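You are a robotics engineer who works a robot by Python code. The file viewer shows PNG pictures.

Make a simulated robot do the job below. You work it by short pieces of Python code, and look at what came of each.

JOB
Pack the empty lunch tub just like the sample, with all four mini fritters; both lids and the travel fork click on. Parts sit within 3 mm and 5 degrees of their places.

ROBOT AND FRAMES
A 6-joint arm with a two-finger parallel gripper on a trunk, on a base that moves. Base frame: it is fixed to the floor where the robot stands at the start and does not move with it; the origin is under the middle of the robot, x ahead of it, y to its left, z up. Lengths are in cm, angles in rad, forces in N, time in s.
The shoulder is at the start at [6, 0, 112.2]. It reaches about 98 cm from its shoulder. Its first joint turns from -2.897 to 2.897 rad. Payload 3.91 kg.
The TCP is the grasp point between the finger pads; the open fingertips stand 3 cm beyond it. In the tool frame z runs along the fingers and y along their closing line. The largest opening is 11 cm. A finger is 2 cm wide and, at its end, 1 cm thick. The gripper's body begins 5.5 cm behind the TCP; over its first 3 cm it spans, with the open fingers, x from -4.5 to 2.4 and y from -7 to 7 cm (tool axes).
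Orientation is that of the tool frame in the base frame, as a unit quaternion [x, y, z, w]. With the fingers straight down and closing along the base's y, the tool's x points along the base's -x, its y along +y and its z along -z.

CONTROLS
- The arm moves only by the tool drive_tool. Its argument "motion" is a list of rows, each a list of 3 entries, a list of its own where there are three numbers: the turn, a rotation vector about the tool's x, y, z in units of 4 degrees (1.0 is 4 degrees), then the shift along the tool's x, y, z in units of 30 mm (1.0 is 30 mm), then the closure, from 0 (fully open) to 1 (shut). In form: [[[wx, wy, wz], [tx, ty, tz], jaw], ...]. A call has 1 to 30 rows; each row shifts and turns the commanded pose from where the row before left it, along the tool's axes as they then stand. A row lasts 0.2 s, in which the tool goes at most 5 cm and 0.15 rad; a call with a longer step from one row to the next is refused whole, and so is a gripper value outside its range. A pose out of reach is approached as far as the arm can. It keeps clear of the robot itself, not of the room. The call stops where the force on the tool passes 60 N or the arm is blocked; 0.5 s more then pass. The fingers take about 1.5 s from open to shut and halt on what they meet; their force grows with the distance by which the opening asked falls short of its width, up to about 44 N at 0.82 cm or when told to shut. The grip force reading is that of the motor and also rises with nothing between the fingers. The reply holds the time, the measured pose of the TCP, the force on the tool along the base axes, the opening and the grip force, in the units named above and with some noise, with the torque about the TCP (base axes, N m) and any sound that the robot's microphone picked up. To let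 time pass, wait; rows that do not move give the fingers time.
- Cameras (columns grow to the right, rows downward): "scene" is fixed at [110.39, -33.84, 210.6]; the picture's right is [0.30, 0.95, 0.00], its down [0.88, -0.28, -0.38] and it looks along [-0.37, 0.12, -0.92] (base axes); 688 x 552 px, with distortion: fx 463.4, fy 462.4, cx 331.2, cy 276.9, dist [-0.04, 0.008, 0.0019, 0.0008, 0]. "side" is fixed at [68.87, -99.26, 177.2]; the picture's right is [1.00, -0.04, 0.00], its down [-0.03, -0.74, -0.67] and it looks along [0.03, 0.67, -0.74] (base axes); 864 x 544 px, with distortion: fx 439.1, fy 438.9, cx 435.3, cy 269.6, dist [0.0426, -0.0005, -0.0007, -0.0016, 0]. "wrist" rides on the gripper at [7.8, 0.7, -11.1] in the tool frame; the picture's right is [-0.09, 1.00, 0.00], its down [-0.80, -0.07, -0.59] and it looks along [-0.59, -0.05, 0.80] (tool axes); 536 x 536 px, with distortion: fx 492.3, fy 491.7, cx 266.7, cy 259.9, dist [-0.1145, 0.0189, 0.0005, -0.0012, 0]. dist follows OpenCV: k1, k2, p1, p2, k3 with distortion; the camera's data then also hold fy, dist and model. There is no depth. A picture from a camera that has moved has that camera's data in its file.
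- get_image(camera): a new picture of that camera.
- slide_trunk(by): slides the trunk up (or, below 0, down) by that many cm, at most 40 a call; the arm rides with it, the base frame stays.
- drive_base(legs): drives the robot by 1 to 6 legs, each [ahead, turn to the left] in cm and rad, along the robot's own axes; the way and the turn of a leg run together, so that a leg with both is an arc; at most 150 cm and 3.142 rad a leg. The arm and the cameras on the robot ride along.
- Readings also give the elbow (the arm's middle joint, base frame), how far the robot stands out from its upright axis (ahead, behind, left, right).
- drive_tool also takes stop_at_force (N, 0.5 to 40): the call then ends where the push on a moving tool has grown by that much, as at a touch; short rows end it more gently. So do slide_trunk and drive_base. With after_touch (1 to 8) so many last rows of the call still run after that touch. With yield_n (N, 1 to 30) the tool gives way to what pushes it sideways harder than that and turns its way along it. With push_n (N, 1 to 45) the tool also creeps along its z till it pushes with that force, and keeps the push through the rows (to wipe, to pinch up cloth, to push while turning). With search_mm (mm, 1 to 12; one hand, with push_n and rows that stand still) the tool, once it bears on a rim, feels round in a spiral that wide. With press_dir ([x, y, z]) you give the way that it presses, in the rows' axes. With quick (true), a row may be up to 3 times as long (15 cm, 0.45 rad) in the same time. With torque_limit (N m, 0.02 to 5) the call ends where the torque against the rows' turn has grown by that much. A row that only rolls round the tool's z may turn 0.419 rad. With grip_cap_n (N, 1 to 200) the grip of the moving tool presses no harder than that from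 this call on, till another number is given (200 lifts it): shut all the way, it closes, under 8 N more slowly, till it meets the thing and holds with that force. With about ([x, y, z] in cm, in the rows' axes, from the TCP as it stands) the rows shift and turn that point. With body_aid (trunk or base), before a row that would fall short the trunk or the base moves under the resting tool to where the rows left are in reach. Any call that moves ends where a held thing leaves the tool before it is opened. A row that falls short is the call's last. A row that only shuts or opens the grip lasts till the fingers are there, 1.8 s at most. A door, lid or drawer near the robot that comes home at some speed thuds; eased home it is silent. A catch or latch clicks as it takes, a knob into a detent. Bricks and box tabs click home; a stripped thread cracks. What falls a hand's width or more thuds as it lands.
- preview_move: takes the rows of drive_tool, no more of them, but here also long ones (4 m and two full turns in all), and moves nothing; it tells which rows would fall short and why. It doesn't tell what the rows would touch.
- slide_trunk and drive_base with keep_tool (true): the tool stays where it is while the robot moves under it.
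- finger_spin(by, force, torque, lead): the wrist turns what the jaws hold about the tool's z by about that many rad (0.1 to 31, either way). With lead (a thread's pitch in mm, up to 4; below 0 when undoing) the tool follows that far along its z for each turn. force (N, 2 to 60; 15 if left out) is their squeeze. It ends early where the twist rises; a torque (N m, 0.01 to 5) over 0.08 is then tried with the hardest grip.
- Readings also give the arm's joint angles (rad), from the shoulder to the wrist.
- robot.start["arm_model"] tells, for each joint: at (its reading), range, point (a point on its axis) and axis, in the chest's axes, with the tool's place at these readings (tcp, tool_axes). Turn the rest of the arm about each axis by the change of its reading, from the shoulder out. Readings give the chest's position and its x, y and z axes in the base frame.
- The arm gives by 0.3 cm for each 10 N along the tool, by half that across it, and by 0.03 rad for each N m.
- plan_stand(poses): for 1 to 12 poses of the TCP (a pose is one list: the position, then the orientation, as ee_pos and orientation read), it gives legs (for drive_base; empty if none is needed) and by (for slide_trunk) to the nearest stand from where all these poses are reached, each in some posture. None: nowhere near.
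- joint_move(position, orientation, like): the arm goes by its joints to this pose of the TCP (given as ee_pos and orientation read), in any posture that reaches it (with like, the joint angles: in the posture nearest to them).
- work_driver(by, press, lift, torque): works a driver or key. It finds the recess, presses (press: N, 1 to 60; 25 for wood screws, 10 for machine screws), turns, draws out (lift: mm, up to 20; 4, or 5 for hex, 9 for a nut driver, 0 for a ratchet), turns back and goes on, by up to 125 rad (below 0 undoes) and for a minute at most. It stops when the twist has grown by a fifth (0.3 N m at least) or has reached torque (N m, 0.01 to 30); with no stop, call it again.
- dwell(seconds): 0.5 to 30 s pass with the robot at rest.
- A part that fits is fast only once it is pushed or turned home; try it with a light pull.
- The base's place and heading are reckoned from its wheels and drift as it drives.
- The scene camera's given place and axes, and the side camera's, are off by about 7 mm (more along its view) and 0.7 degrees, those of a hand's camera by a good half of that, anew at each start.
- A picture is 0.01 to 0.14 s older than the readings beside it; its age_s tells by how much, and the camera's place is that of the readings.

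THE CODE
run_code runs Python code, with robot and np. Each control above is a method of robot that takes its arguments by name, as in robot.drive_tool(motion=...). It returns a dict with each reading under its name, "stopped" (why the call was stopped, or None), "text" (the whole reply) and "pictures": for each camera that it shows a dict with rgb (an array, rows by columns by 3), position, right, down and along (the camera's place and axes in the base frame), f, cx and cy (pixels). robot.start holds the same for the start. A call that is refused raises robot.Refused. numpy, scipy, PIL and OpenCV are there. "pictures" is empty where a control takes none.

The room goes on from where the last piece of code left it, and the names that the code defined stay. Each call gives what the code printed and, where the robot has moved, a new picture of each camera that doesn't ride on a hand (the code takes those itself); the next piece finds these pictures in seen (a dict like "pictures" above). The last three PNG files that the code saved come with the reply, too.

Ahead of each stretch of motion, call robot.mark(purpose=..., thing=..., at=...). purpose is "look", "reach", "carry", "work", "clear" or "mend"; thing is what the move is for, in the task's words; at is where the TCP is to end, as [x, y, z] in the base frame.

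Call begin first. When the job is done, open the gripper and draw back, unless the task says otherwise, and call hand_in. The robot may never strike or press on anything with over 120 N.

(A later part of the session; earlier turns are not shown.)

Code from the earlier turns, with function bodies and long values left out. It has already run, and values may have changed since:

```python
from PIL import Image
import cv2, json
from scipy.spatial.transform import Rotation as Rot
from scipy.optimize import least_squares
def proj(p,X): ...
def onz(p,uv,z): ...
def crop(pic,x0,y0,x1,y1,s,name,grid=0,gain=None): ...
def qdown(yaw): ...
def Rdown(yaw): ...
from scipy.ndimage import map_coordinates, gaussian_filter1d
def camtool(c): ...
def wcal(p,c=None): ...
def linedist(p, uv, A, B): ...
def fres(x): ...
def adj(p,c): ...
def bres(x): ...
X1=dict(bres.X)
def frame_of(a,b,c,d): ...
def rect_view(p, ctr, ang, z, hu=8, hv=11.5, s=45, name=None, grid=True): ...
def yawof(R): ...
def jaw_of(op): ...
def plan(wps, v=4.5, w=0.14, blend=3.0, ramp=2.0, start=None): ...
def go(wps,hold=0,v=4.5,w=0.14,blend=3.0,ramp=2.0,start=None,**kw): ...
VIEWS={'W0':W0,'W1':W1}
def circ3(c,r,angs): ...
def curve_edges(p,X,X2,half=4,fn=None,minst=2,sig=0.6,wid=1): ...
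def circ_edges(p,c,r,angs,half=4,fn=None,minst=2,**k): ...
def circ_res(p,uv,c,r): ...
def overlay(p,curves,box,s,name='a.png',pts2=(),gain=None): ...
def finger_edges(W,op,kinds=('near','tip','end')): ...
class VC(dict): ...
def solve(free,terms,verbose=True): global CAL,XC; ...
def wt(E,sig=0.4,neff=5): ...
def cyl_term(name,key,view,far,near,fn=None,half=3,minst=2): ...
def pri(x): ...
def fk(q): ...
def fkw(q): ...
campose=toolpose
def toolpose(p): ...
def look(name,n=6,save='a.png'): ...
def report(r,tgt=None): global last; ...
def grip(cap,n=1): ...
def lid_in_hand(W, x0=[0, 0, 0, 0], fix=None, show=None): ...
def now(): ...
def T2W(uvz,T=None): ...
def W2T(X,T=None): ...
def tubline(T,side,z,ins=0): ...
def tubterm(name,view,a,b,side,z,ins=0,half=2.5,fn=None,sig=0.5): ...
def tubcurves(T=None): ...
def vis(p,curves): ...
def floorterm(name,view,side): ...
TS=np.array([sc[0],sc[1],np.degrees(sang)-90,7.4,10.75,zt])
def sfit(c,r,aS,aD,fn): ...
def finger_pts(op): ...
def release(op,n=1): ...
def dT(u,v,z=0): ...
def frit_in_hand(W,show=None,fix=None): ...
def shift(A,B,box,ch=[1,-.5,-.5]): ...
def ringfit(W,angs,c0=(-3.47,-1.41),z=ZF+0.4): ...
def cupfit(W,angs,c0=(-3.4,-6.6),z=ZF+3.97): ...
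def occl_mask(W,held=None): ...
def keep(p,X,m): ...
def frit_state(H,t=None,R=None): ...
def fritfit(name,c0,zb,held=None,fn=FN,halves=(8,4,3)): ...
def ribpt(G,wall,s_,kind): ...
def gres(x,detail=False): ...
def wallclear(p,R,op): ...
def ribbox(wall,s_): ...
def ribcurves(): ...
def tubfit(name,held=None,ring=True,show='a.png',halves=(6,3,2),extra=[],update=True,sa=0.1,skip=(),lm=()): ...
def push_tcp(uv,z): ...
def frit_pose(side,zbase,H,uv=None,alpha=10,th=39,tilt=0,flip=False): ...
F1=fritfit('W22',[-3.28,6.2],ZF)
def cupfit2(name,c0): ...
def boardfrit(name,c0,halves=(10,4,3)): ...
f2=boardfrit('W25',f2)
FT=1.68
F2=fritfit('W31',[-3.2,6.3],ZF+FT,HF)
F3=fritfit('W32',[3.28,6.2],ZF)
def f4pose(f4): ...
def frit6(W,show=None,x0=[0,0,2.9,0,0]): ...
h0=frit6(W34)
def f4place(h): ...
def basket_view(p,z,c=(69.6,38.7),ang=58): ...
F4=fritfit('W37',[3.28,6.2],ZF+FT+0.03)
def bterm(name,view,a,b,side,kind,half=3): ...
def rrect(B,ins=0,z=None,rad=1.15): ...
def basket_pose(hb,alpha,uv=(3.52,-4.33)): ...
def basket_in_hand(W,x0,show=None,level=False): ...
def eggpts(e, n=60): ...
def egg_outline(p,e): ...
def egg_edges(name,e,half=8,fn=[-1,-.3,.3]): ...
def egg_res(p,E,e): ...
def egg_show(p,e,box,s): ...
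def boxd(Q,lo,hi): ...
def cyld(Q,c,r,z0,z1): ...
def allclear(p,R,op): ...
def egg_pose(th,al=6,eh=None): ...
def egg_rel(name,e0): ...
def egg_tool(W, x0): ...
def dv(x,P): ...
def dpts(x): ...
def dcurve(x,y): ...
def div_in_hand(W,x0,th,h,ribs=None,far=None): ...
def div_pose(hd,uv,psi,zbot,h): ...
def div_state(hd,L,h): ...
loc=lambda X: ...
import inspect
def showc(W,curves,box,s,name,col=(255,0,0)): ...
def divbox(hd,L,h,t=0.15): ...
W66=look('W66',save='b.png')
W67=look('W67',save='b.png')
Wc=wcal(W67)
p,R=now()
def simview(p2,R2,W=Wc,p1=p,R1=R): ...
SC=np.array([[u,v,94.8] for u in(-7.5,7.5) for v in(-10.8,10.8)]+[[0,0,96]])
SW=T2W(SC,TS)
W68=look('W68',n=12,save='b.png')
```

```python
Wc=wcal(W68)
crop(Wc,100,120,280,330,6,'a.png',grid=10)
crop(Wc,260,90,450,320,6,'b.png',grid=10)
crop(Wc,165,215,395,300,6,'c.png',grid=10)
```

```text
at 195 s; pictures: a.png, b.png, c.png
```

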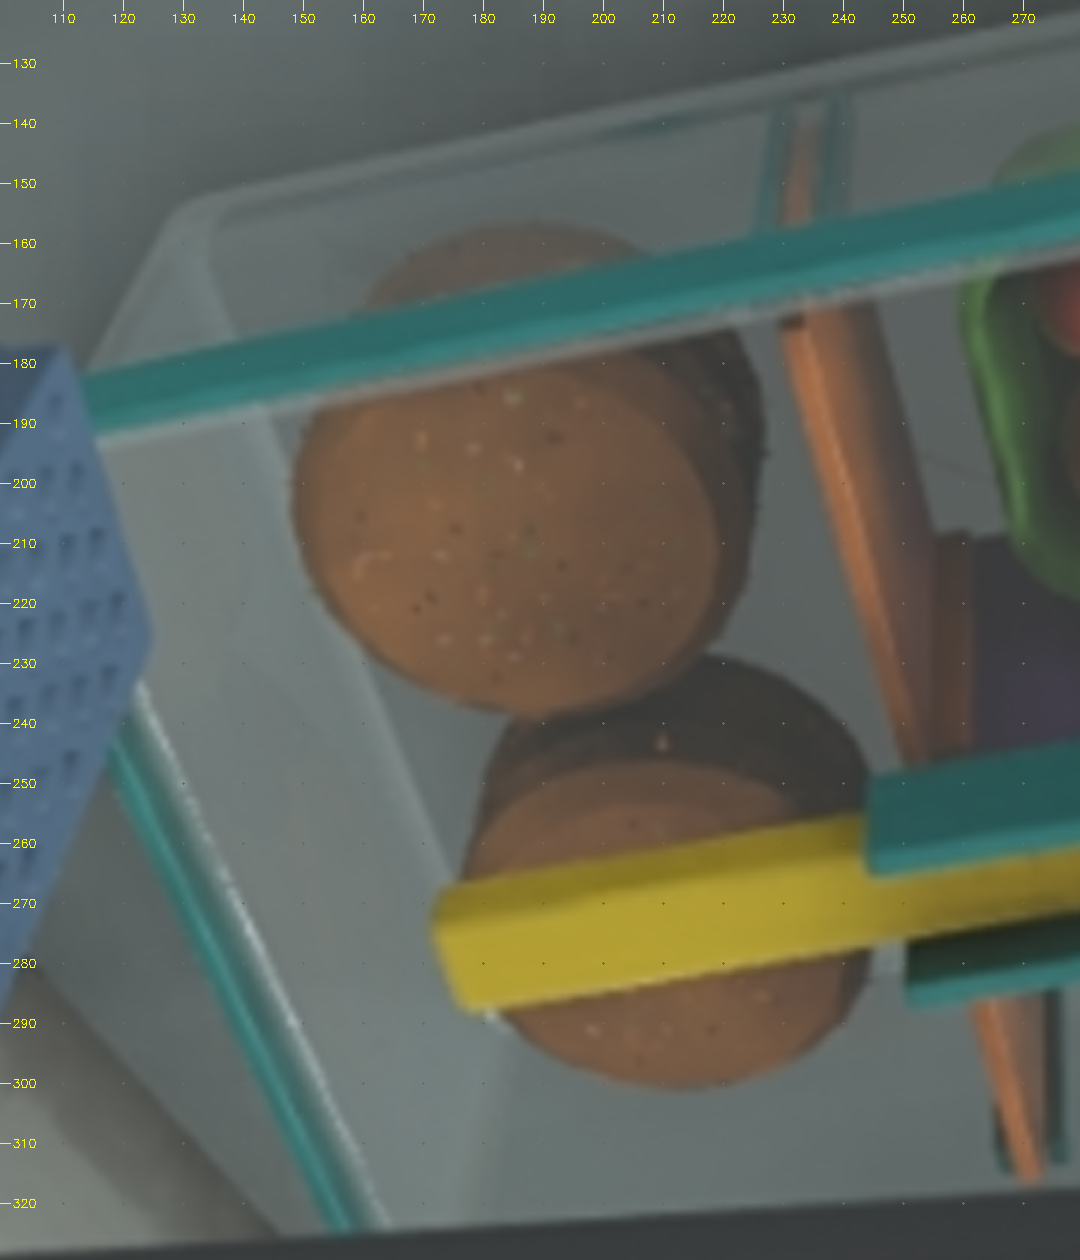

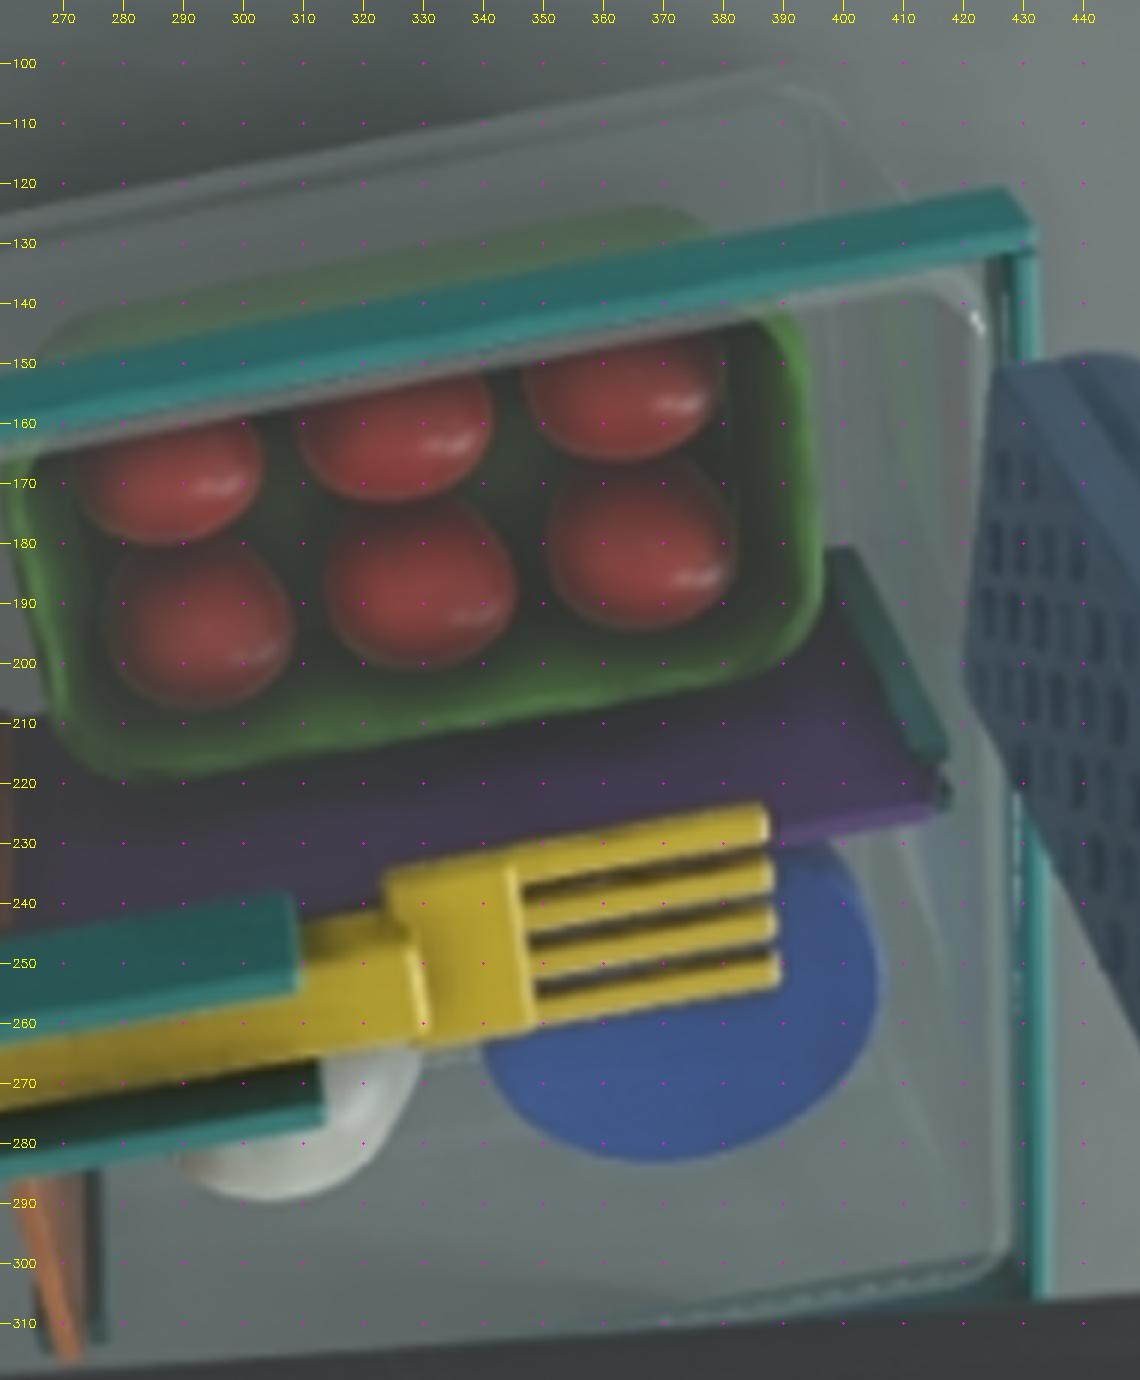

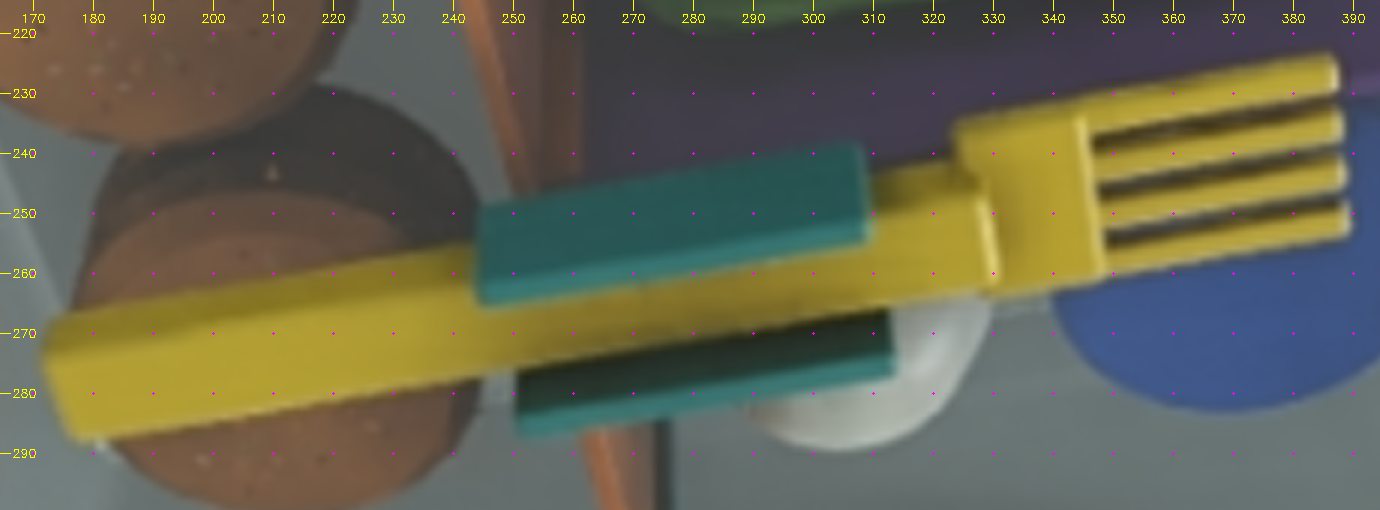

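```python
print(F1,F2,F3,F4)
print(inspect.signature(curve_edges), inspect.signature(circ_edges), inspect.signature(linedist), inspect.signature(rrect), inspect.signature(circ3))
# lid edges: manual points on lines
obs={'top_in_u':[(116,191.5),(200,174.2),(270,160.8),(330,149),(400,135.7),(425,131.6)],
     'bot_out_u':[(114,182),(200,164),(270,149.3),(330,138.3),(400,125.3),(425,121)],
     'top_out_vm':[(432.5,135),(432.8,148),(434.3,240),(434.7,300)],
     'top_in_vm':[(429,135),(429.2,148),(431.2,245),(431.5,300)],
     'top_out_vp':[(117.5,247),(135.3,285),(153,322)]}
def sres(x,show=False):
    T=np.array([x[0],x[1],x[2],0,0,0]); a,b,t,zt,zb=x[3:8]; res=[]
    def uv(px,z): return W2T(onz(Wc,px,z),T).ravel()
    for q in obs['top_in_u']: res.append(uv(q,zt)[0]-(a-t))
    for q in obs['bot_out_u']: res.append(uv(q,zb)[0]-a)
    for q in obs['top_out_vm']: res.append(uv(q,zt)[1]+b)
    for q in obs['top_in_vm']: res.append(uv(q,zt)[1]+b-t)
    for q in obs['top_out_vp']: res.append(uv(q,zt)[1]-b)
    res+=list(uv((232.3,174.5),93.68)[:2]-[6.3,1.82]); res+=list(uv((271,316),93.68)[:2]-[-6.3,1.82])
    res+=list(uv((414.5,224.7),93.68)[:2]-[0,-9.9])
    res.append((b-a-3.31)*2); res.append((zt-94.45)*0.5)
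    return np.array(res)
s=least_squares(sres,[101.8,-22.7,-95,7.6,10.9,0.25,94.45,93.6]); print(np.round(s.x,2),np.round(s.fun,2))
TS2=np.array([*s.x[:3],7.035,10.343,94.2]); LIDG=s.x[3:]
def suv(px,z): return np.round(W2T(onz(Wc,px,z),TS2).ravel(),2).tolist()
for z in (95.7,95.9,96.1):
    print('ridge tops',z,[suv(q,z) for q in [(243.7,261.5),(244.5,265.7),(309.3,250.5),(309.7,254.7),(250.3,284),(251,287.3),(313.2,273.5),(313.6,277.2)]])
print('ridge base',[suv(q,94.45) for q in [(244,249),(308,238.3)]])
for z in (95.1,95.25,95.4):
    print('handle top',z,[suv(q,z) for q in [(171.3,274),(176.5,288.3),(328.5,247),(331,261.5)]])
print('handle base',[suv(q,94.45) for q in [(173.5,267.3),(240,255.3),(322,241)]])
print('tines',[suv(q,94.75) for q in [(387.3,225),(389.7,253.5)]])
```

```text
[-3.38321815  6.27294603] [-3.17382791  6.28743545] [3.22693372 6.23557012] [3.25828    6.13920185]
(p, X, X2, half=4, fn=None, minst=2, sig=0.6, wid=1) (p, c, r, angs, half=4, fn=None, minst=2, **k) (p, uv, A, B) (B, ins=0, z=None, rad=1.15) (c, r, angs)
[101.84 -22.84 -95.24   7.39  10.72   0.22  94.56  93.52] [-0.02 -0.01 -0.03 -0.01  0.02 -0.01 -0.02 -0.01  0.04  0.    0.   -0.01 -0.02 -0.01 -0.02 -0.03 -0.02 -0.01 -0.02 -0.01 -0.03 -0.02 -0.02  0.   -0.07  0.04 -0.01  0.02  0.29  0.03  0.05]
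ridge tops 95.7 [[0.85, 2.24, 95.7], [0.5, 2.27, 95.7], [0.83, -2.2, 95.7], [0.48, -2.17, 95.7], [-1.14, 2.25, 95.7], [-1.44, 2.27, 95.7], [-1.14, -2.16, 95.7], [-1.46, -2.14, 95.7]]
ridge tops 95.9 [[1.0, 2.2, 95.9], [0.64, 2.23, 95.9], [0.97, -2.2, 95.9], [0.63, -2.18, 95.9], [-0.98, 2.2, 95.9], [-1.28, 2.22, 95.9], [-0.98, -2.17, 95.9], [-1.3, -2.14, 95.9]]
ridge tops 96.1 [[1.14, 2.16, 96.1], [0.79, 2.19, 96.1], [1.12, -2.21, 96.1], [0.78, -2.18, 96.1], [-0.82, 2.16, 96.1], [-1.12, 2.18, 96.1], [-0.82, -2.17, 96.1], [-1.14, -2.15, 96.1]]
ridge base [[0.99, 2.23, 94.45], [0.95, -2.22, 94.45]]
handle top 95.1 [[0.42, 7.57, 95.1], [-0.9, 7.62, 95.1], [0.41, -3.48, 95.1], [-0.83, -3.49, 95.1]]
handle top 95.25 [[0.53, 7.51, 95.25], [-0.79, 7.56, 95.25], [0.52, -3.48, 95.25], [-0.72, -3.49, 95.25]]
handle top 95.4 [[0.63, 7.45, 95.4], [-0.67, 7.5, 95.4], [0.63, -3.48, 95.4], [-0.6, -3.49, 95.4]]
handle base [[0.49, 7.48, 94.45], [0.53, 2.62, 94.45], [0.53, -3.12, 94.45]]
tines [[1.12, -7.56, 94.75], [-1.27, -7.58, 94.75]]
at 195 s; pictures: none, as the robot has not moved
```

```python
def circ(u,v,z,r): 
    a=np.linspace(0,2*np.pi,73); return np.c_[u+r*np.cos(a),v+r*np.sin(a),np.full(73,z)]
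def rr_(u,v,a,b,z,rad=1.15):
    P=[]
    for (sx,sy,a0) in [(1,1,0),(-1,1,90),(-1,-1,180),(1,-1,270)]:
        for t in np.radians(np.linspace(a0,a0+90,10)): P.append([u+sx*(a-rad)+rad*np.cos(t),v+sy*(b-rad)+rad*np.sin(t),z])
    P.append(P[0]); return np.array(P)
print(FT, f2, h0)
parts=[circ(-3.5,-6.65,91.6,2.57),rr_(3.56,-4.23,2.55,4.56,91.9),circ(-3.2,6.25,92.2,2.5),circ(3.25,6.18,92.2,2.5),circ(3.25,6.2,88.8,2.85),circ(-3.3,6.25,88.8,2.85)]
showc(Wc,[T2W(c,TS2) for c in parts],(130,110,440,320),4,'a.png')
W7c=wcal(W67); showc(W7c,[T2W(c,W67['tub']) for c in parts],(110,0,440,320),4,'b.png');
```

```text
1.68 [51.78785391 43.99925317] [-0.00380232 -0.01846268  3.0076566   6.04601699 -0.1149818 ]
at 195 s; pictures: a.png, b.png
```

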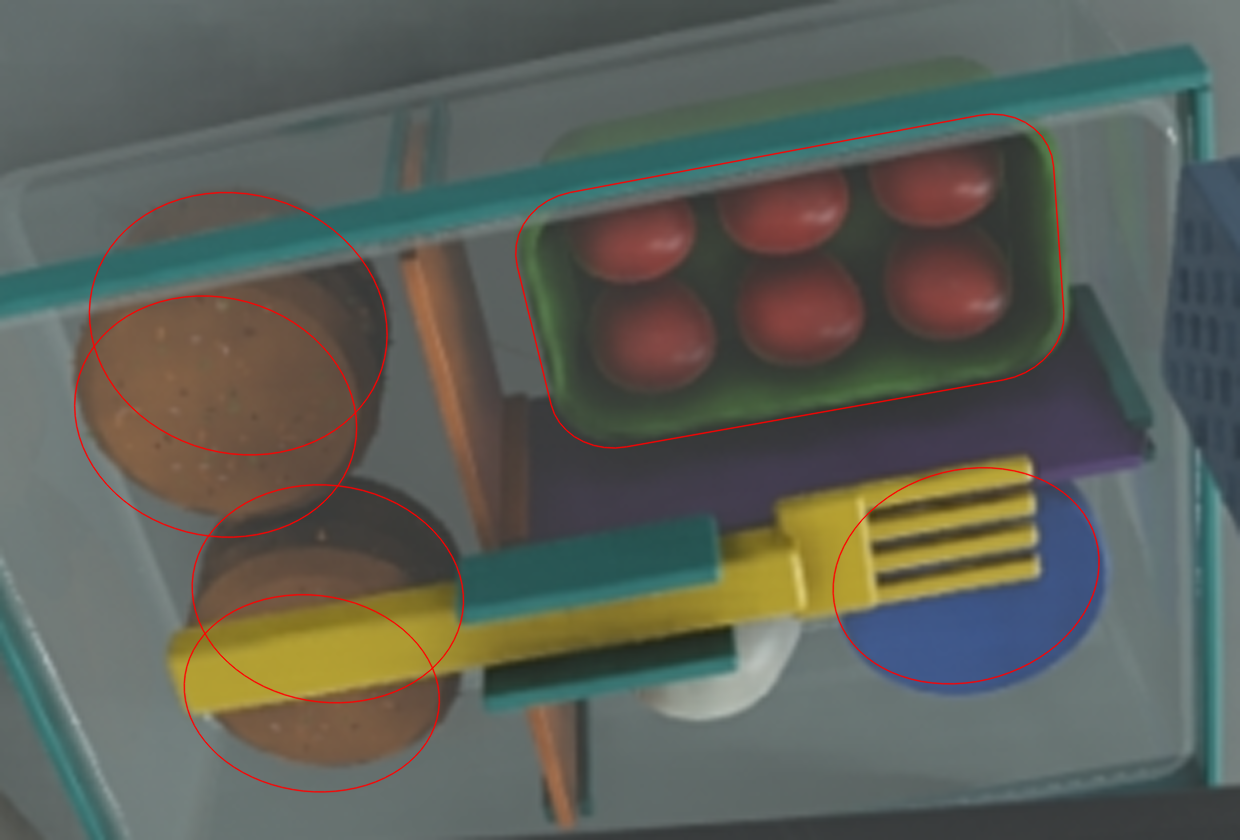

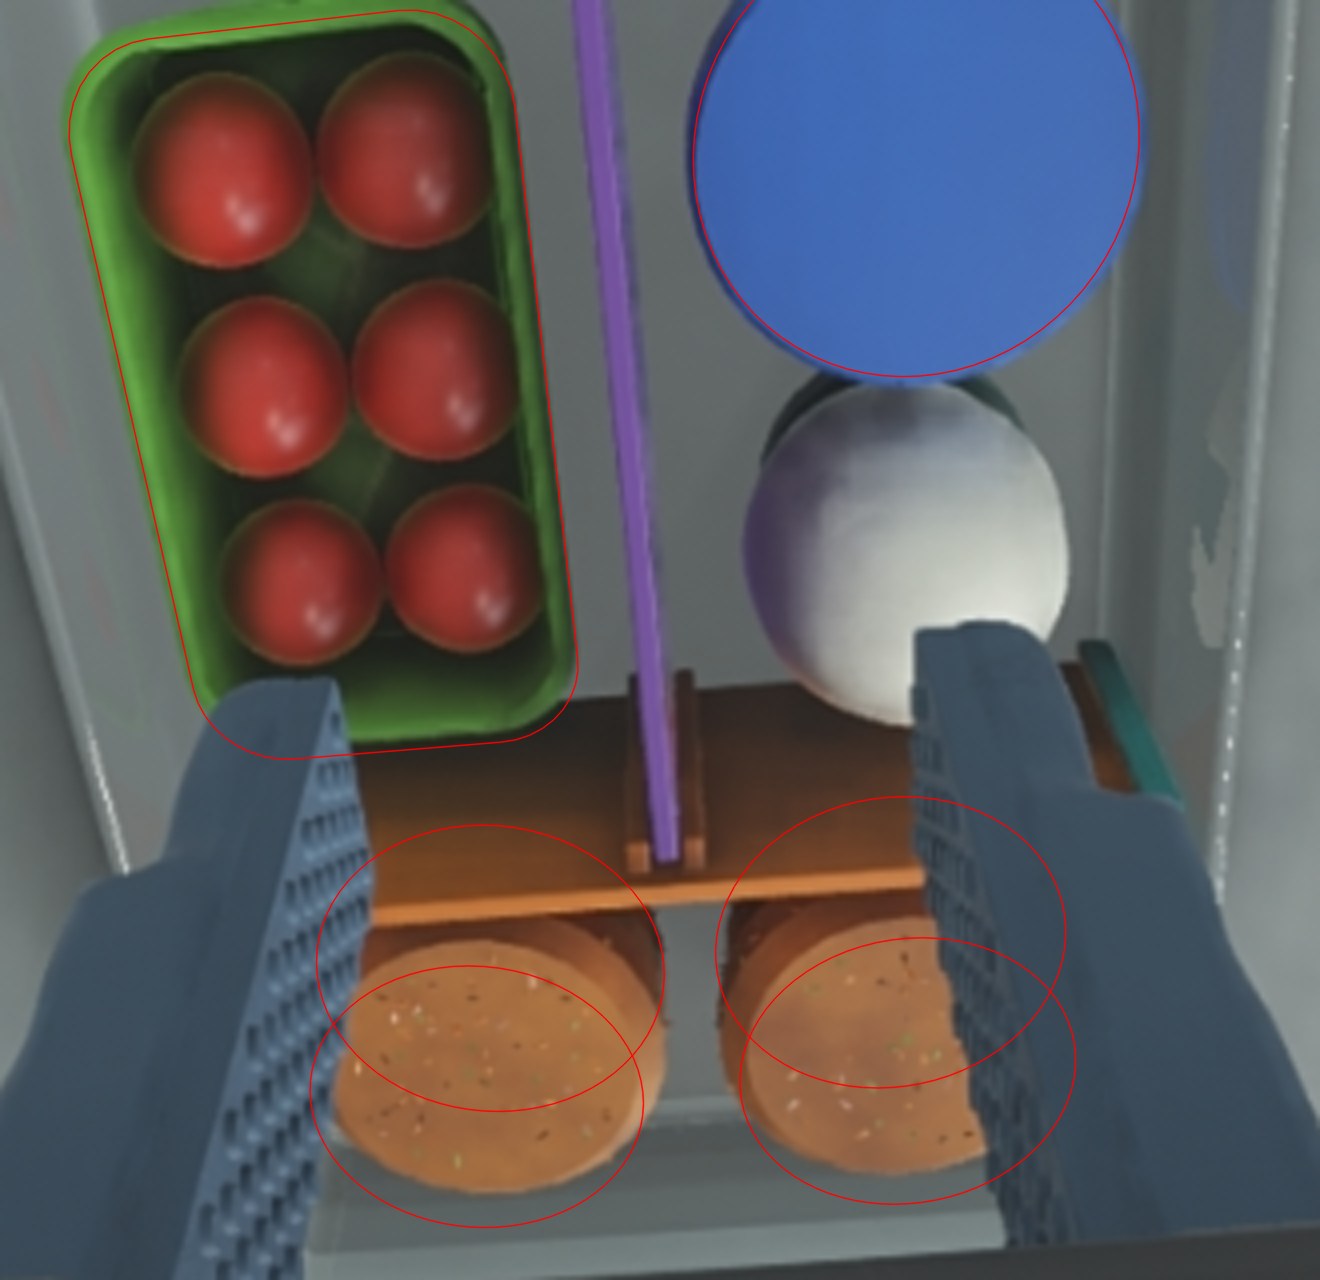

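```python
from scipy.spatial import cKDTree
def fitpart(Wv,T,shape,x0,fn,sel=None,halves=(5,3,2),minst=2):
    Wk=wcal(Wv); img=fn(np.asarray(Wk['rgb'],float)); x=np.array(x0,float)
    for half in halves:
        C=shape(x); q=proj(Wk,T2W(C,T)); tq=np.gradient(q,axis=0); tq/=np.linalg.norm(tq,axis=1)[:,None]+1e-9; nq=np.c_[-tq[:,1],tq[:,0]]
        cq=q.mean(0); nq*=np.sign(((q-cq)*nq).sum(1))[:,None]
        ss=np.arange(-half-1,half+1.01,0.25); E=[];I=[]
        for i in range(len(q)):
            if not(6<q[i,0]<530 and 6<q[i,1]<330): continue
            if sel is not None and not sel(q[i]): continue
            pr=map_coordinates(img,[q[i,1]+ss*nq[i,1],q[i,0]+ss*nq[i,0]],order=1)
            g=-gaussian_filter1d(pr,2.5,order=1)*4; j=4+np.argmax(g[4:-4])
            if g[j]>minst: E.append(q[i]+ss[j]*nq[i]); I.append(i)
        E=np.array(E);I=np.array(I)
        s=least_squares(lambda y:((proj(Wk,T2W(shape(y),T))[I]-E)*nq[I]).sum(1),x,loss='soft_l1',f_scale=0.5); x=s.x
    return np.round(x,2),len(I),round(float(np.median(abs(s.fun))),2)
blue=lambda a:a[...,2]-a[...,0]; green=lambda a:a[...,1]-a[...,2]; brown=lambda a:a[...,0]-a[...,2]
def dens(P,n=5): return np.vstack([np.linspace(P[i],P[i+1],max(2,int(np.linalg.norm(P[i+1]-P[i])*4)+1),endpoint=False) for i in range(len(P)-1)])
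BR=dens(rr_(0,0,2.53,4.55,0))
def bshape(z): return lambda x: Rot.from_euler('z',x[2],degrees=True).apply(BR)+[x[0],x[1],z]
for z in(91.7,91.85):
    print('cup',z,'sample',fitpart(W68,TS2,lambda x:circ(x[0],x[1],z,2.57),[-3.5,-6.7],blue,lambda q:q[1]>265 or (q[0]>395 and q[1]>245)),
      'mine',fitpart(W66,W66['tub'],lambda x:circ(x[0],x[1],z,2.57),[-3.5,-6.7],blue,lambda q:q[1]>125 or (q[0]>440 and q[1]>70)),
      fitpart(W67,W67['tub'],lambda x:circ(x[0],x[1],z,2.57),[-3.5,-6.7],blue,lambda q:q[1]>55 or q[0]>380))
for z in(91.6,91.75):
    print('basket',z,'sample',fitpart(W68,TS2,bshape(z),[3.5,-4.2,0],green,lambda q:q[1]>175 or (q[0]>388 and q[1]>150)),
      'mine',fitpart(W67,W67['tub'],bshape(z),[3.5,-4.2,0],green,lambda q:q[1]>30 and not(q[0]<200 and q[1]>160)))
for z in(91.5,):
    print('frit+u','sample',fitpart(W68,TS2,lambda x:circ(x[0],x[1],z,2.47),[3.25,6.2],brown,lambda q:q[1]>218),
      'mine',fitpart(W67,W67['tub'],lambda x:circ(x[0],x[1],z,2.47),[3.25,6.2],brown,lambda q:q[1]>282))
    print('frit-u','sample',fitpart(W68,TS2,lambda x:circ(x[0],x[1],z,2.47),[-3.25,6.2],brown,lambda q:q[1]>291),
      'mine',fitpart(W67,W67['tub'],lambda x:circ(x[0],x[1],z,2.47),[-3.25,6.2],brown,lambda q:q[1]>278 and q[0]<352))
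print([np.round(W2T(onz(W7c,q,93.68),W67['tub']),2).tolist() for q in [(210,228.3),(335,219),(276,215)]])
parts=[circ(-3.5,-6.7,91.8,2.57),rr_(3.53,-4.2,2.53,4.55,91.7),circ(-3.25,6.2,91.5,2.47),circ(3.25,6.2,91.5,2.47),circ(3.25,6.2,88.8,2.85),circ(-3.25,6.2,88.8,2.85)]
showc(Wc,[T2W(c,TS2) for c in parts],(130,110,440,320),4,'a.png')
showc(W7c,[T2W(c,W67['tub']) for c in parts],(110,0,440,320),4,'b.png');
```

```text
cup 91.7 sample (array([-3.74, -6.79]), 39, 0.23) mine (array([-3.57, -6.5 ]), 38, 0.5) (array([-3.54, -6.56]), 41, 0.28)
cup 91.85 sample (array([-3.61, -6.77]), 38, 0.02) mine (array([-3.54, -6.58]), 38, 0.26) (array([-3.51, -6.61]), 41, 0.25)
basket 91.6 sample (array([ 3.45, -4.36, -0.38]), 88, 0.49) mine (array([ 3.66, -4.21,  0.72]), 83, 0.5)
basket 91.75 sample (array([ 3.55, -4.35, -0.36]), 88, 0.26) mine (array([ 3.63, -4.29,  0.42]), 82, 0.26)
frit+u sample (array([3.21, 6.16]), 30, 0.26) mine (array([3.15, 6.14]), 25, 0.51)
frit-u sample (array([-3.2 ,  6.05]), 22, 0.25) mine (array([-3.11,  6.25]), 18, 0.2)
[[[3.55, 1.82, 93.68]], [[-2.98, 1.81, 93.68]], [[0.05, 1.31, 93.68]]]
at 195 s; pictures: a.png, b.png
```

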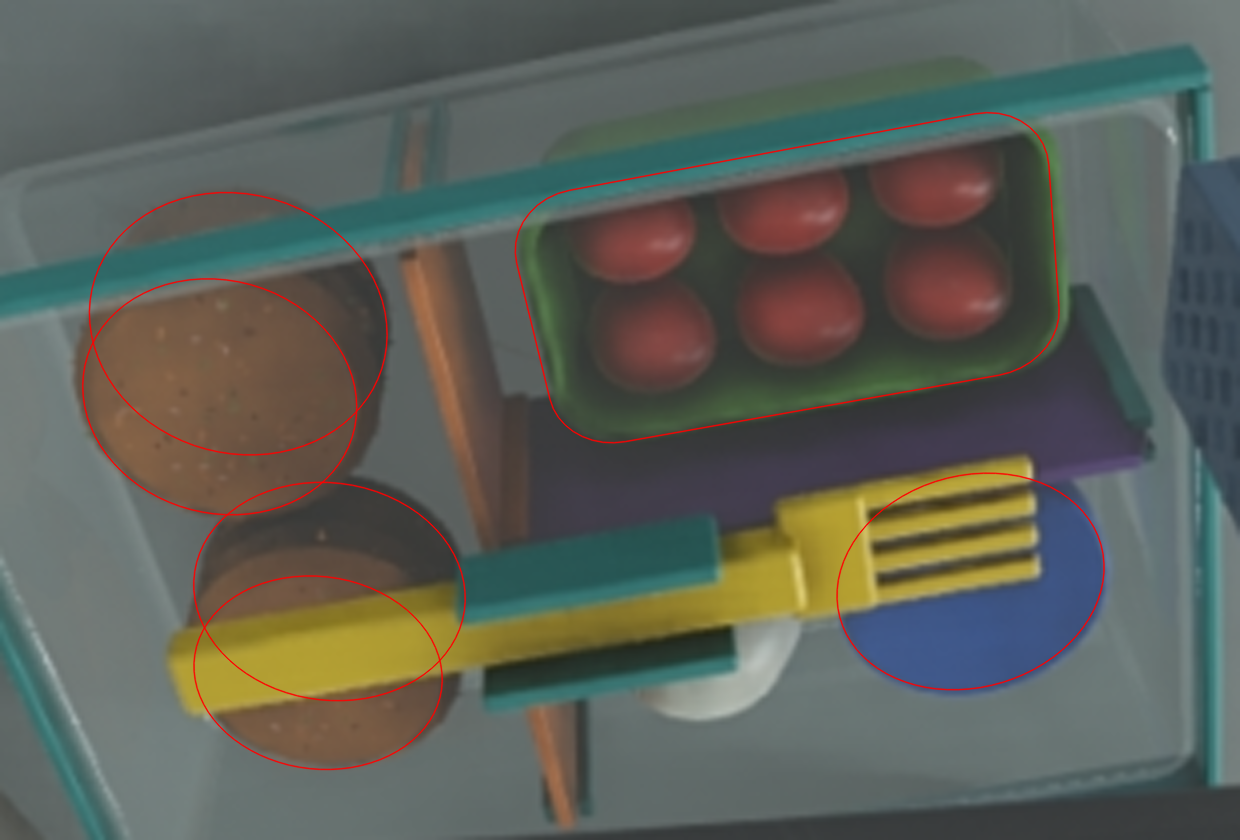

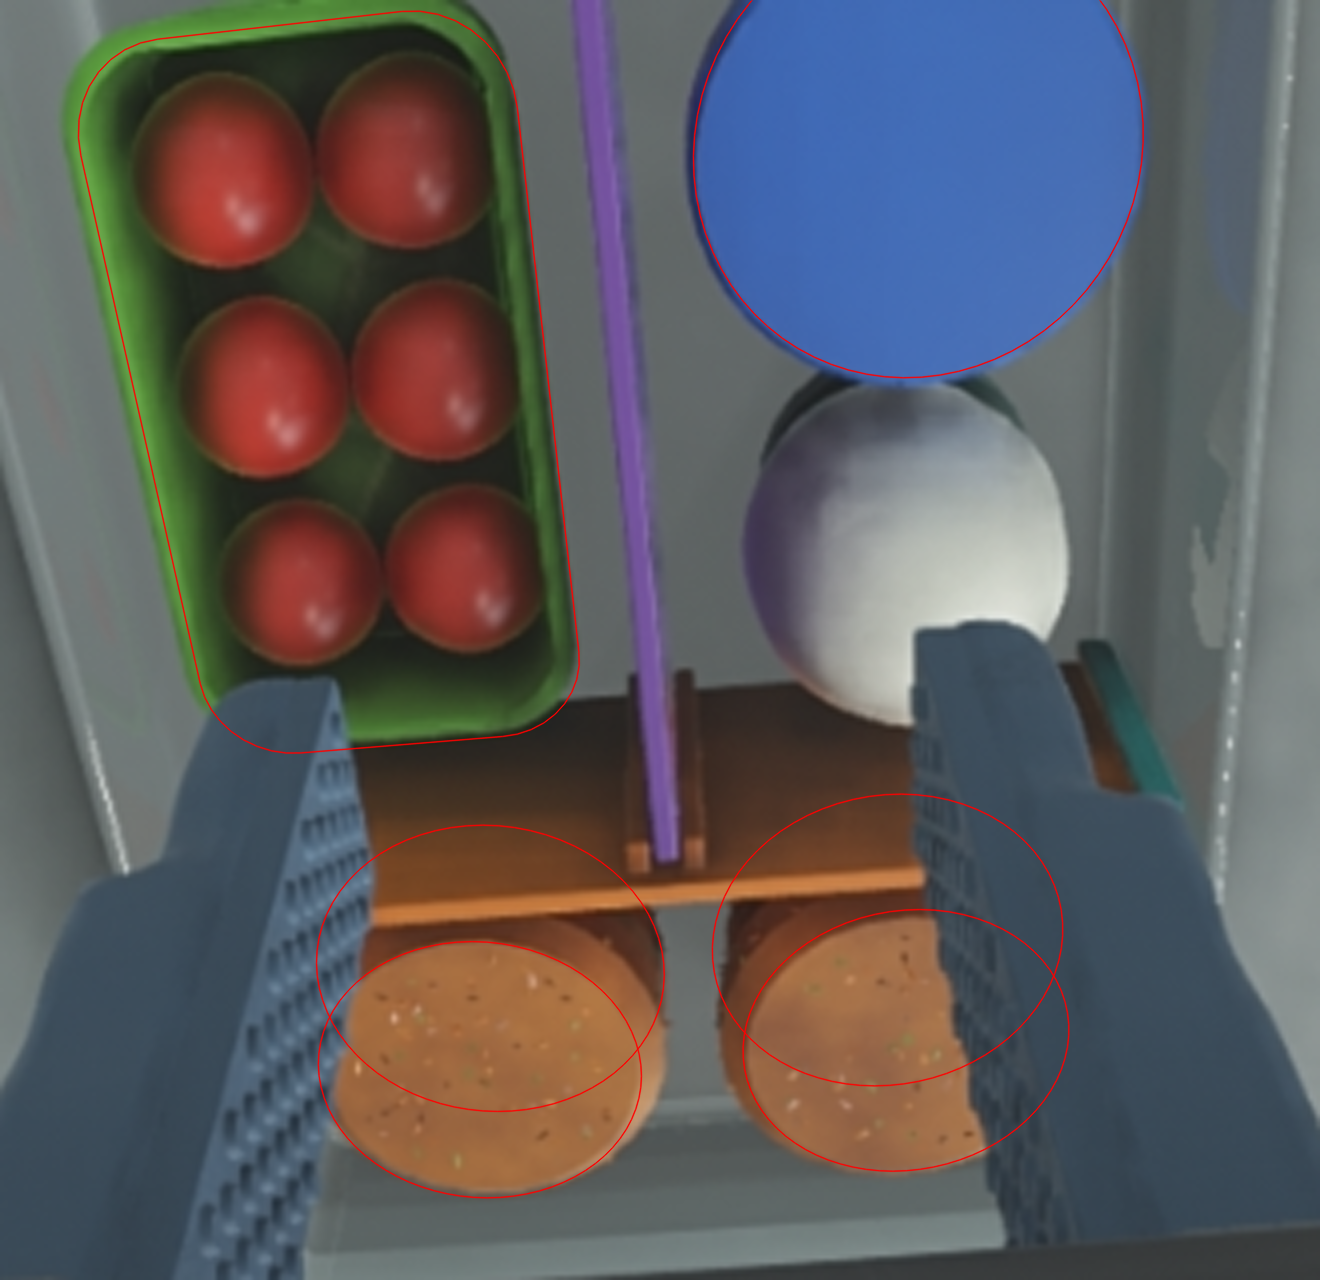

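```python
from scipy.spatial import ConvexHull
def fritpts(u,v,z0,R=2.85,rb=2.47,c=0.42):
    return np.vstack([circ(u,v,z0,rb),circ(u,v,z0+c,R),circ(u,v,z0+FT-c,R),circ(u,v,z0+FT,rb)])
def stackfit(Wv,T,x0,zs,sel,R=2.85,show=None,fitR=False):
    Wk=wcal(Wv); a=np.asarray(Wk['rgb'],float); img=(a[...,0]-a[...,2])/(a.sum(-1)+30)*200-0.25*a[...,2]
    an=np.radians(np.arange(0,360,4.)); N=np.c_[np.cos(an),np.sin(an)]; x=np.array(list(x0)+[R],float)
    def sup(y):
        q=proj(Wk,T2W(np.vstack([fritpts(y[0],y[1],z,y[2],y[2]-0.38) for z in zs]),T)); d=q@N.T; return d.max(0),q[d.argmax(0)]
    for half in(4,2.5,2):
        _,q=sup(x); ss=np.arange(-half-1,half+1.01,0.25); E=[];I=[]
        for i in range(len(q)):
            if not sel(q[i]): continue
            pr=map_coordinates(img,[q[i,1]+ss*N[i,1],q[i,0]+ss*N[i,0]],order=1)
            g=-gaussian_filter1d(pr,2.5,order=1)*4; j=4+np.argmax(g[4:-4])
            if g[j]>1.5: E.append(q[i]+ss[j]*N[i]); I.append(i)
        E=np.array(E);I=np.array(I)
        s=least_squares(lambda y:np.r_[sup(y)[0][I]-(E*N[I]).sum(1),(y[2]-R)*(1 if fitR else 300)],x,loss='soft_l1',f_scale=0.5,diff_step=1e-3); x=s.x
    return np.round(x,2),len(I),round(float(np.median(abs(s.fun))),2)
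for fr in(False,True):
  for z0 in(88.15,88.25):
    print(fr,z0,'S+u',stackfit(W68,TS2,(3.25,6.15),(z0,z0+FT),lambda q:not(-4<q[1]-(164-(q[0]-200)*0.21)<17) and not(q[1]>224 and q[0]>182),fitR=fr),
     'S-u',stackfit(W68,TS2,(-3.25,6.15),(z0,z0+FT),lambda q:not(-3<q[1]-(267-(q[0]-174)*0.18)<25) and not(q[1]<243 and q[0]<220),fitR=fr))
    print('    M+u top',stackfit(W67,W67['tub'],(3.25,6.15),(z0+FT,),lambda q:q[1]>258 and q[0]>200,fitR=fr),
     'M-u top',stackfit(W67,W67['tub'],(-3.25,6.15),(z0+FT,),lambda q:q[1]>255 and q[0]<350,fitR=fr))
print([k for k in VIEWS if 'tub' in VIEWS[k]])
```

```text
False 88.15 S+u (array([3.24, 6.09, 2.82]), 61, 0.25) S-u (array([-3.14,  6.15,  2.85]), 50, 0.24)
    M+u top (array([3.2 , 6.09, 2.85]), 32, 0.38) M-u top (array([-3.29,  6.23,  2.85]), 26, 0.2)
False 88.25 S+u (array([3.29, 6.06, 2.81]), 61, 0.25) S-u (array([-3.06,  6.13,  2.85]), 50, 0.24)
    M+u top (array([3.19, 6.  , 2.85]), 32, 0.38) M-u top (array([-3.29,  6.15,  2.85]), 26, 0.24)
True 88.15 S+u (array([3.25, 6.1 , 2.8 ]), 61, 0.14) S-u (array([-3.17,  6.1 ,  2.79]), 51, 0.22)
    M+u top (array([3.2 , 6.09, 2.85]), 31, 0.39) M-u top (array([-3.24,  6.3 ,  2.78]), 26, 0.05)
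True 88.25 S+u (array([3.3 , 6.07, 2.79]), 61, 0.01) S-u (array([-3.1 ,  6.07,  2.78]), 51, 0.21)
    M+u top (array([3.19, 6.01, 2.84]), 31, 0.35) M-u top (array([-3.19,  6.25,  2.72]), 27, 0.08)
['W9', 'W10', 'W11', 'W12', 'W16', 'W17', 'W18', 'W19', 'W20', 'W21', 'W22', 'W23', 'W24', 'W27', 'W28', 'W31', 'W32', 'W36', 'W37', 'W40', 'W41', 'W42', 'W47', 'W48', 'W49', 'W55', 'W56', 'W57', 'W58', 'W63', 'W64', 'W65', 'W66', 'W67']
at 195 s; pictures: none, as the robot has not moved
```

```python
ims=[]
for k in ['W18','W19','W20','W22','W23','W24','W27','W28','W31','W32','W36','W37','W41','W49','W55','W58']:
    V=VIEWS[k]; Wk=wcal(V); q=proj(Wk,T2W(np.array([[-3.2,6.1,89]]),V['tub']))[0]
    print(k,np.round(q),np.round(V['tub'][:3],2),round(yawof(V['pose'][1]),0))
    if 20<q[0]<516 and 0<q[1]<320:
        x0=int(np.clip(q[0]-100,0,336)); y0=int(np.clip(q[1]-100,0,336))
        im=showc(Wk,[T2W(c,V['tub']) for c in [circ(-3.2,6.1,88.17+FT,2.42),circ(-3.2,6.1,88.59,2.8)]],(x0,y0,x0+200,y0+200),2,None)
        cv2.putText(im,k,(5,20),0,0.7,(255,255,0),2); ims.append(im)
while len(ims)%3: ims.append(ims[0]*0)
Image.fromarray(np.vstack([np.hstack(ims[i:i+3]) for i in range(0,len(ims),3)])).save('a.png')
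```

```text
W18 [270. 185.] [ 71.7  -24.1   11.11] 50.0
W19 [263. 191.] [ 71.65 -24.17   9.97] 49.0
W20 [554. 263.] [ 71.64 -24.17   9.95] 47.0
W22 [262. 195.] [ 71.66 -24.12   9.99] 48.0
W23 [557. 220.] [ 71.7  -24.18  10.  ] 28.0
W24 [553. 217.] [ 71.68 -24.16  10.14] 28.0
W27 [259. 141.] [ 71.63 -24.14  10.1 ] 49.0
W28 [255. 165.] [ 71.59 -24.1   10.09] 49.0
W31 [117.  24.] [ 71.63 -24.28  10.06] -29.0
W32 [98. 52.] [ 71.62 -24.21  10.03] -29.0
W36 [123.  22.] [ 71.72 -24.25  10.02] -29.0
W37 [106.  38.] [ 71.7  -24.23  10.  ] -29.0
W41 [603. -63.] [ 71.67 -24.19  10.  ] 10.0
W49 [404. 265.] [ 71.66 -24.08   9.96] 53.0
W55 [357.  16.] [ 71.65 -24.21  10.09] 10.0
W58 [390.  52.] [ 71.77 -24.18  10.02] 10.0
at 195 s; pictures: a.png
```

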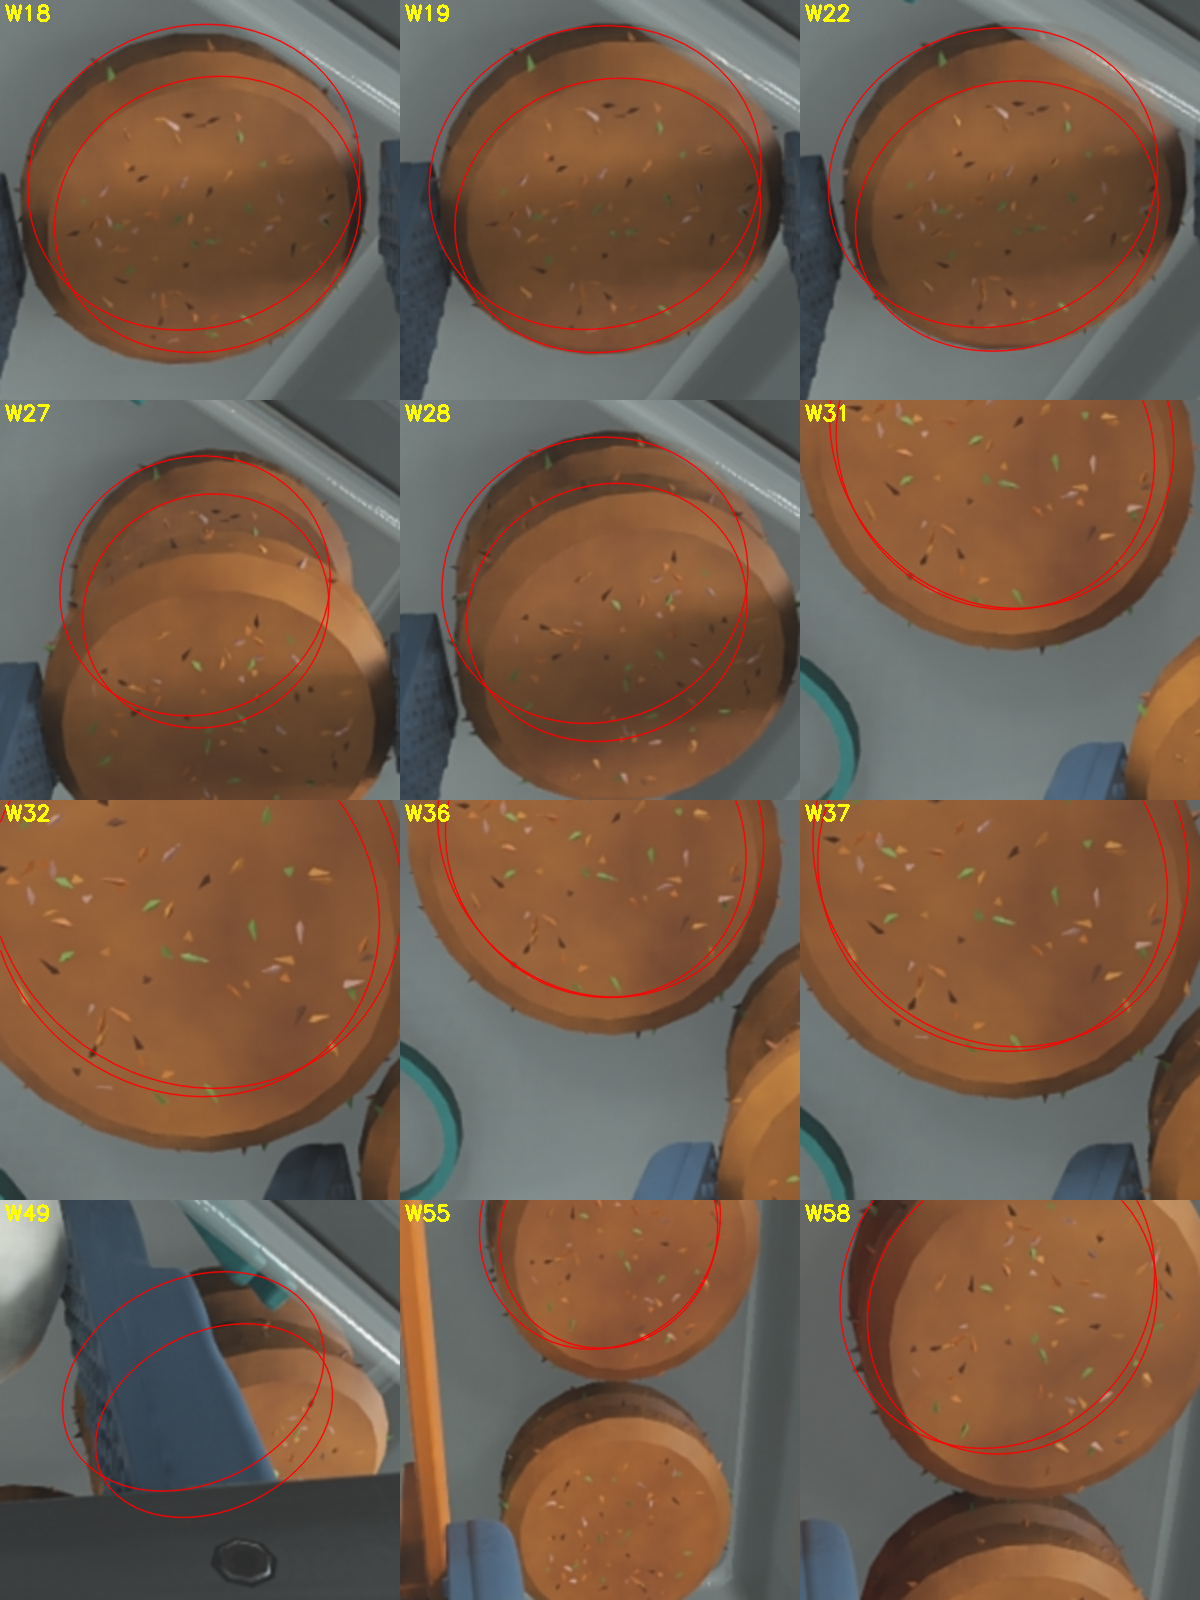

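```python
print('sample divider foot',[suv(q,88.2) for q in [(245.3,171),(250,189),(255,207)]],'rib feet',[suv(q,88.2) for q in [(230,136),(239.5,134.3)]], 'end rib foot',suv((401.5,181),88.2))
z0=88.17
for k,sel in [('W22',lambda q:(q[1]>240) or (q[1]<160 and q[0]<262) or (q[0]<200)),('W27',lambda q:q[1]<125),('W28',lambda q:q[1]<135 and q[0]<300)]:
    V=VIEWS[k]; print(k,stackfit(V,V['tub'],(-3.35,6.27),(z0,),sel,R=2.8),stackfit(V,V['tub'],(-3.35,6.27),(z0,),sel,R=2.8,fitR=True))
for k in ['W18','W19','W22','W28']:
    V=VIEWS[k]; p_,R_=V['pose']; print(k,np.round(W2T(p_+R_.apply([0,0,3]),V['tub']),2),V['open'],np.round(R_.apply([0,0,1]),3),round(yawof(R_),1),{kk:len(vv) for kk,vv in V['Es'].items()})
print(np.array(finger_pts(6.4)))
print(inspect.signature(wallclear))
for yw in(45,49,52,55):
  for op in(6.2,6.4):
    pp=T2W(np.array([[-3.21,6.1,92.2]]))[0]; print(yw,op,wallclear(pp,Rdown(yw),op))
```

```text
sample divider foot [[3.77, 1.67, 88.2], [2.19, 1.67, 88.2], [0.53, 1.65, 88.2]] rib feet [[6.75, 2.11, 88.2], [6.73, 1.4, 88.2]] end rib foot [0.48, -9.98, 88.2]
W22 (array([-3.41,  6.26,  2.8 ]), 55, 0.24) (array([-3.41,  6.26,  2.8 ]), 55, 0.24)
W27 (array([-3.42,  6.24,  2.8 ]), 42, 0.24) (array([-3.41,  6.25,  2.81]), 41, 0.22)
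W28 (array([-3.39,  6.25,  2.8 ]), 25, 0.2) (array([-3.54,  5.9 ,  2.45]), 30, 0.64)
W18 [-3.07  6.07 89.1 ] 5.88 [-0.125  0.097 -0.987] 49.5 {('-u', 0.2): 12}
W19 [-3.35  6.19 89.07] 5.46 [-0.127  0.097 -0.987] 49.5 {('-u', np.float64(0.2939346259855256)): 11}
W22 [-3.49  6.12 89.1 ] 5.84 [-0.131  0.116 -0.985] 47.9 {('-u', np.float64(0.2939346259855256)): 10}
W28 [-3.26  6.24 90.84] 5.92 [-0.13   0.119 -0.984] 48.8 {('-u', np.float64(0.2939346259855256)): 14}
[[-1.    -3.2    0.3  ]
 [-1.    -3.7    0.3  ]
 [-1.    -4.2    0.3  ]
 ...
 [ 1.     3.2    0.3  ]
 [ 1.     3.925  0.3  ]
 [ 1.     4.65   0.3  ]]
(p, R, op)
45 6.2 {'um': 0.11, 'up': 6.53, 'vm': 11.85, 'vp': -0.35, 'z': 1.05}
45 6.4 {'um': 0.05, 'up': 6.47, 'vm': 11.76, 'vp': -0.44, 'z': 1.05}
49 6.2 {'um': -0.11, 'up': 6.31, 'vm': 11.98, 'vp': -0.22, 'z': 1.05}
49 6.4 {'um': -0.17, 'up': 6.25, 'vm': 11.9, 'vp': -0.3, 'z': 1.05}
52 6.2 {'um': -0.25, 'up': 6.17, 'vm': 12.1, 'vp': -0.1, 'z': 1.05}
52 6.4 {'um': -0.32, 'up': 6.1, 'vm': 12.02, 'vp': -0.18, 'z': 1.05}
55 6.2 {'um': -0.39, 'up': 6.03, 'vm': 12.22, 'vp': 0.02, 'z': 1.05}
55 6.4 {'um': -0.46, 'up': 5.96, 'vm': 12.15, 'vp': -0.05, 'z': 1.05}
at 195 s; pictures: none, as the robot has not moved
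```

```python
def lowc(u,v): return [circ(u,v,88.17+0.42,2.8),circ(u,v,88.17+FT-0.42,2.8)]
a=showc(W7c,[T2W(c,W67['tub']) for c in lowc(-3.4,6.25)+lowc(3.23,6.2)],(255,215,315,275),11,None)
b=showc(W7c,[],(255,215,315,275),11,None)
Image.fromarray(np.hstack([a,b])).save('a.png')
V=VIEWS['W58']; Wk=wcal(V)
showc(Wk,[T2W(c,V['tub']) for c in lowc(-3.4,6.25)+lowc(3.23,6.2)+[np.linspace([-6,1.97,88.17],[6,1.97,88.17],20),np.linspace([-6,10.05,88.17],[6,10.05,88.17],20)]],(240,0,536,300),4,'b.png')
V=VIEWS['W55']; Wk=wcal(V)
showc(Wk,[T2W(c,V['tub']) for c in lowc(-3.4,6.25)+lowc(3.23,6.2)+[np.linspace([6.74,-9,88.17],[6.74,9,88.17],20),np.linspace([-6,10.05,88.17],[6,10.05,88.17],20)]],(240,0,500,240),5,'c.png');
```

```text
at 195 s; pictures: a.png, b.png, c.png
```

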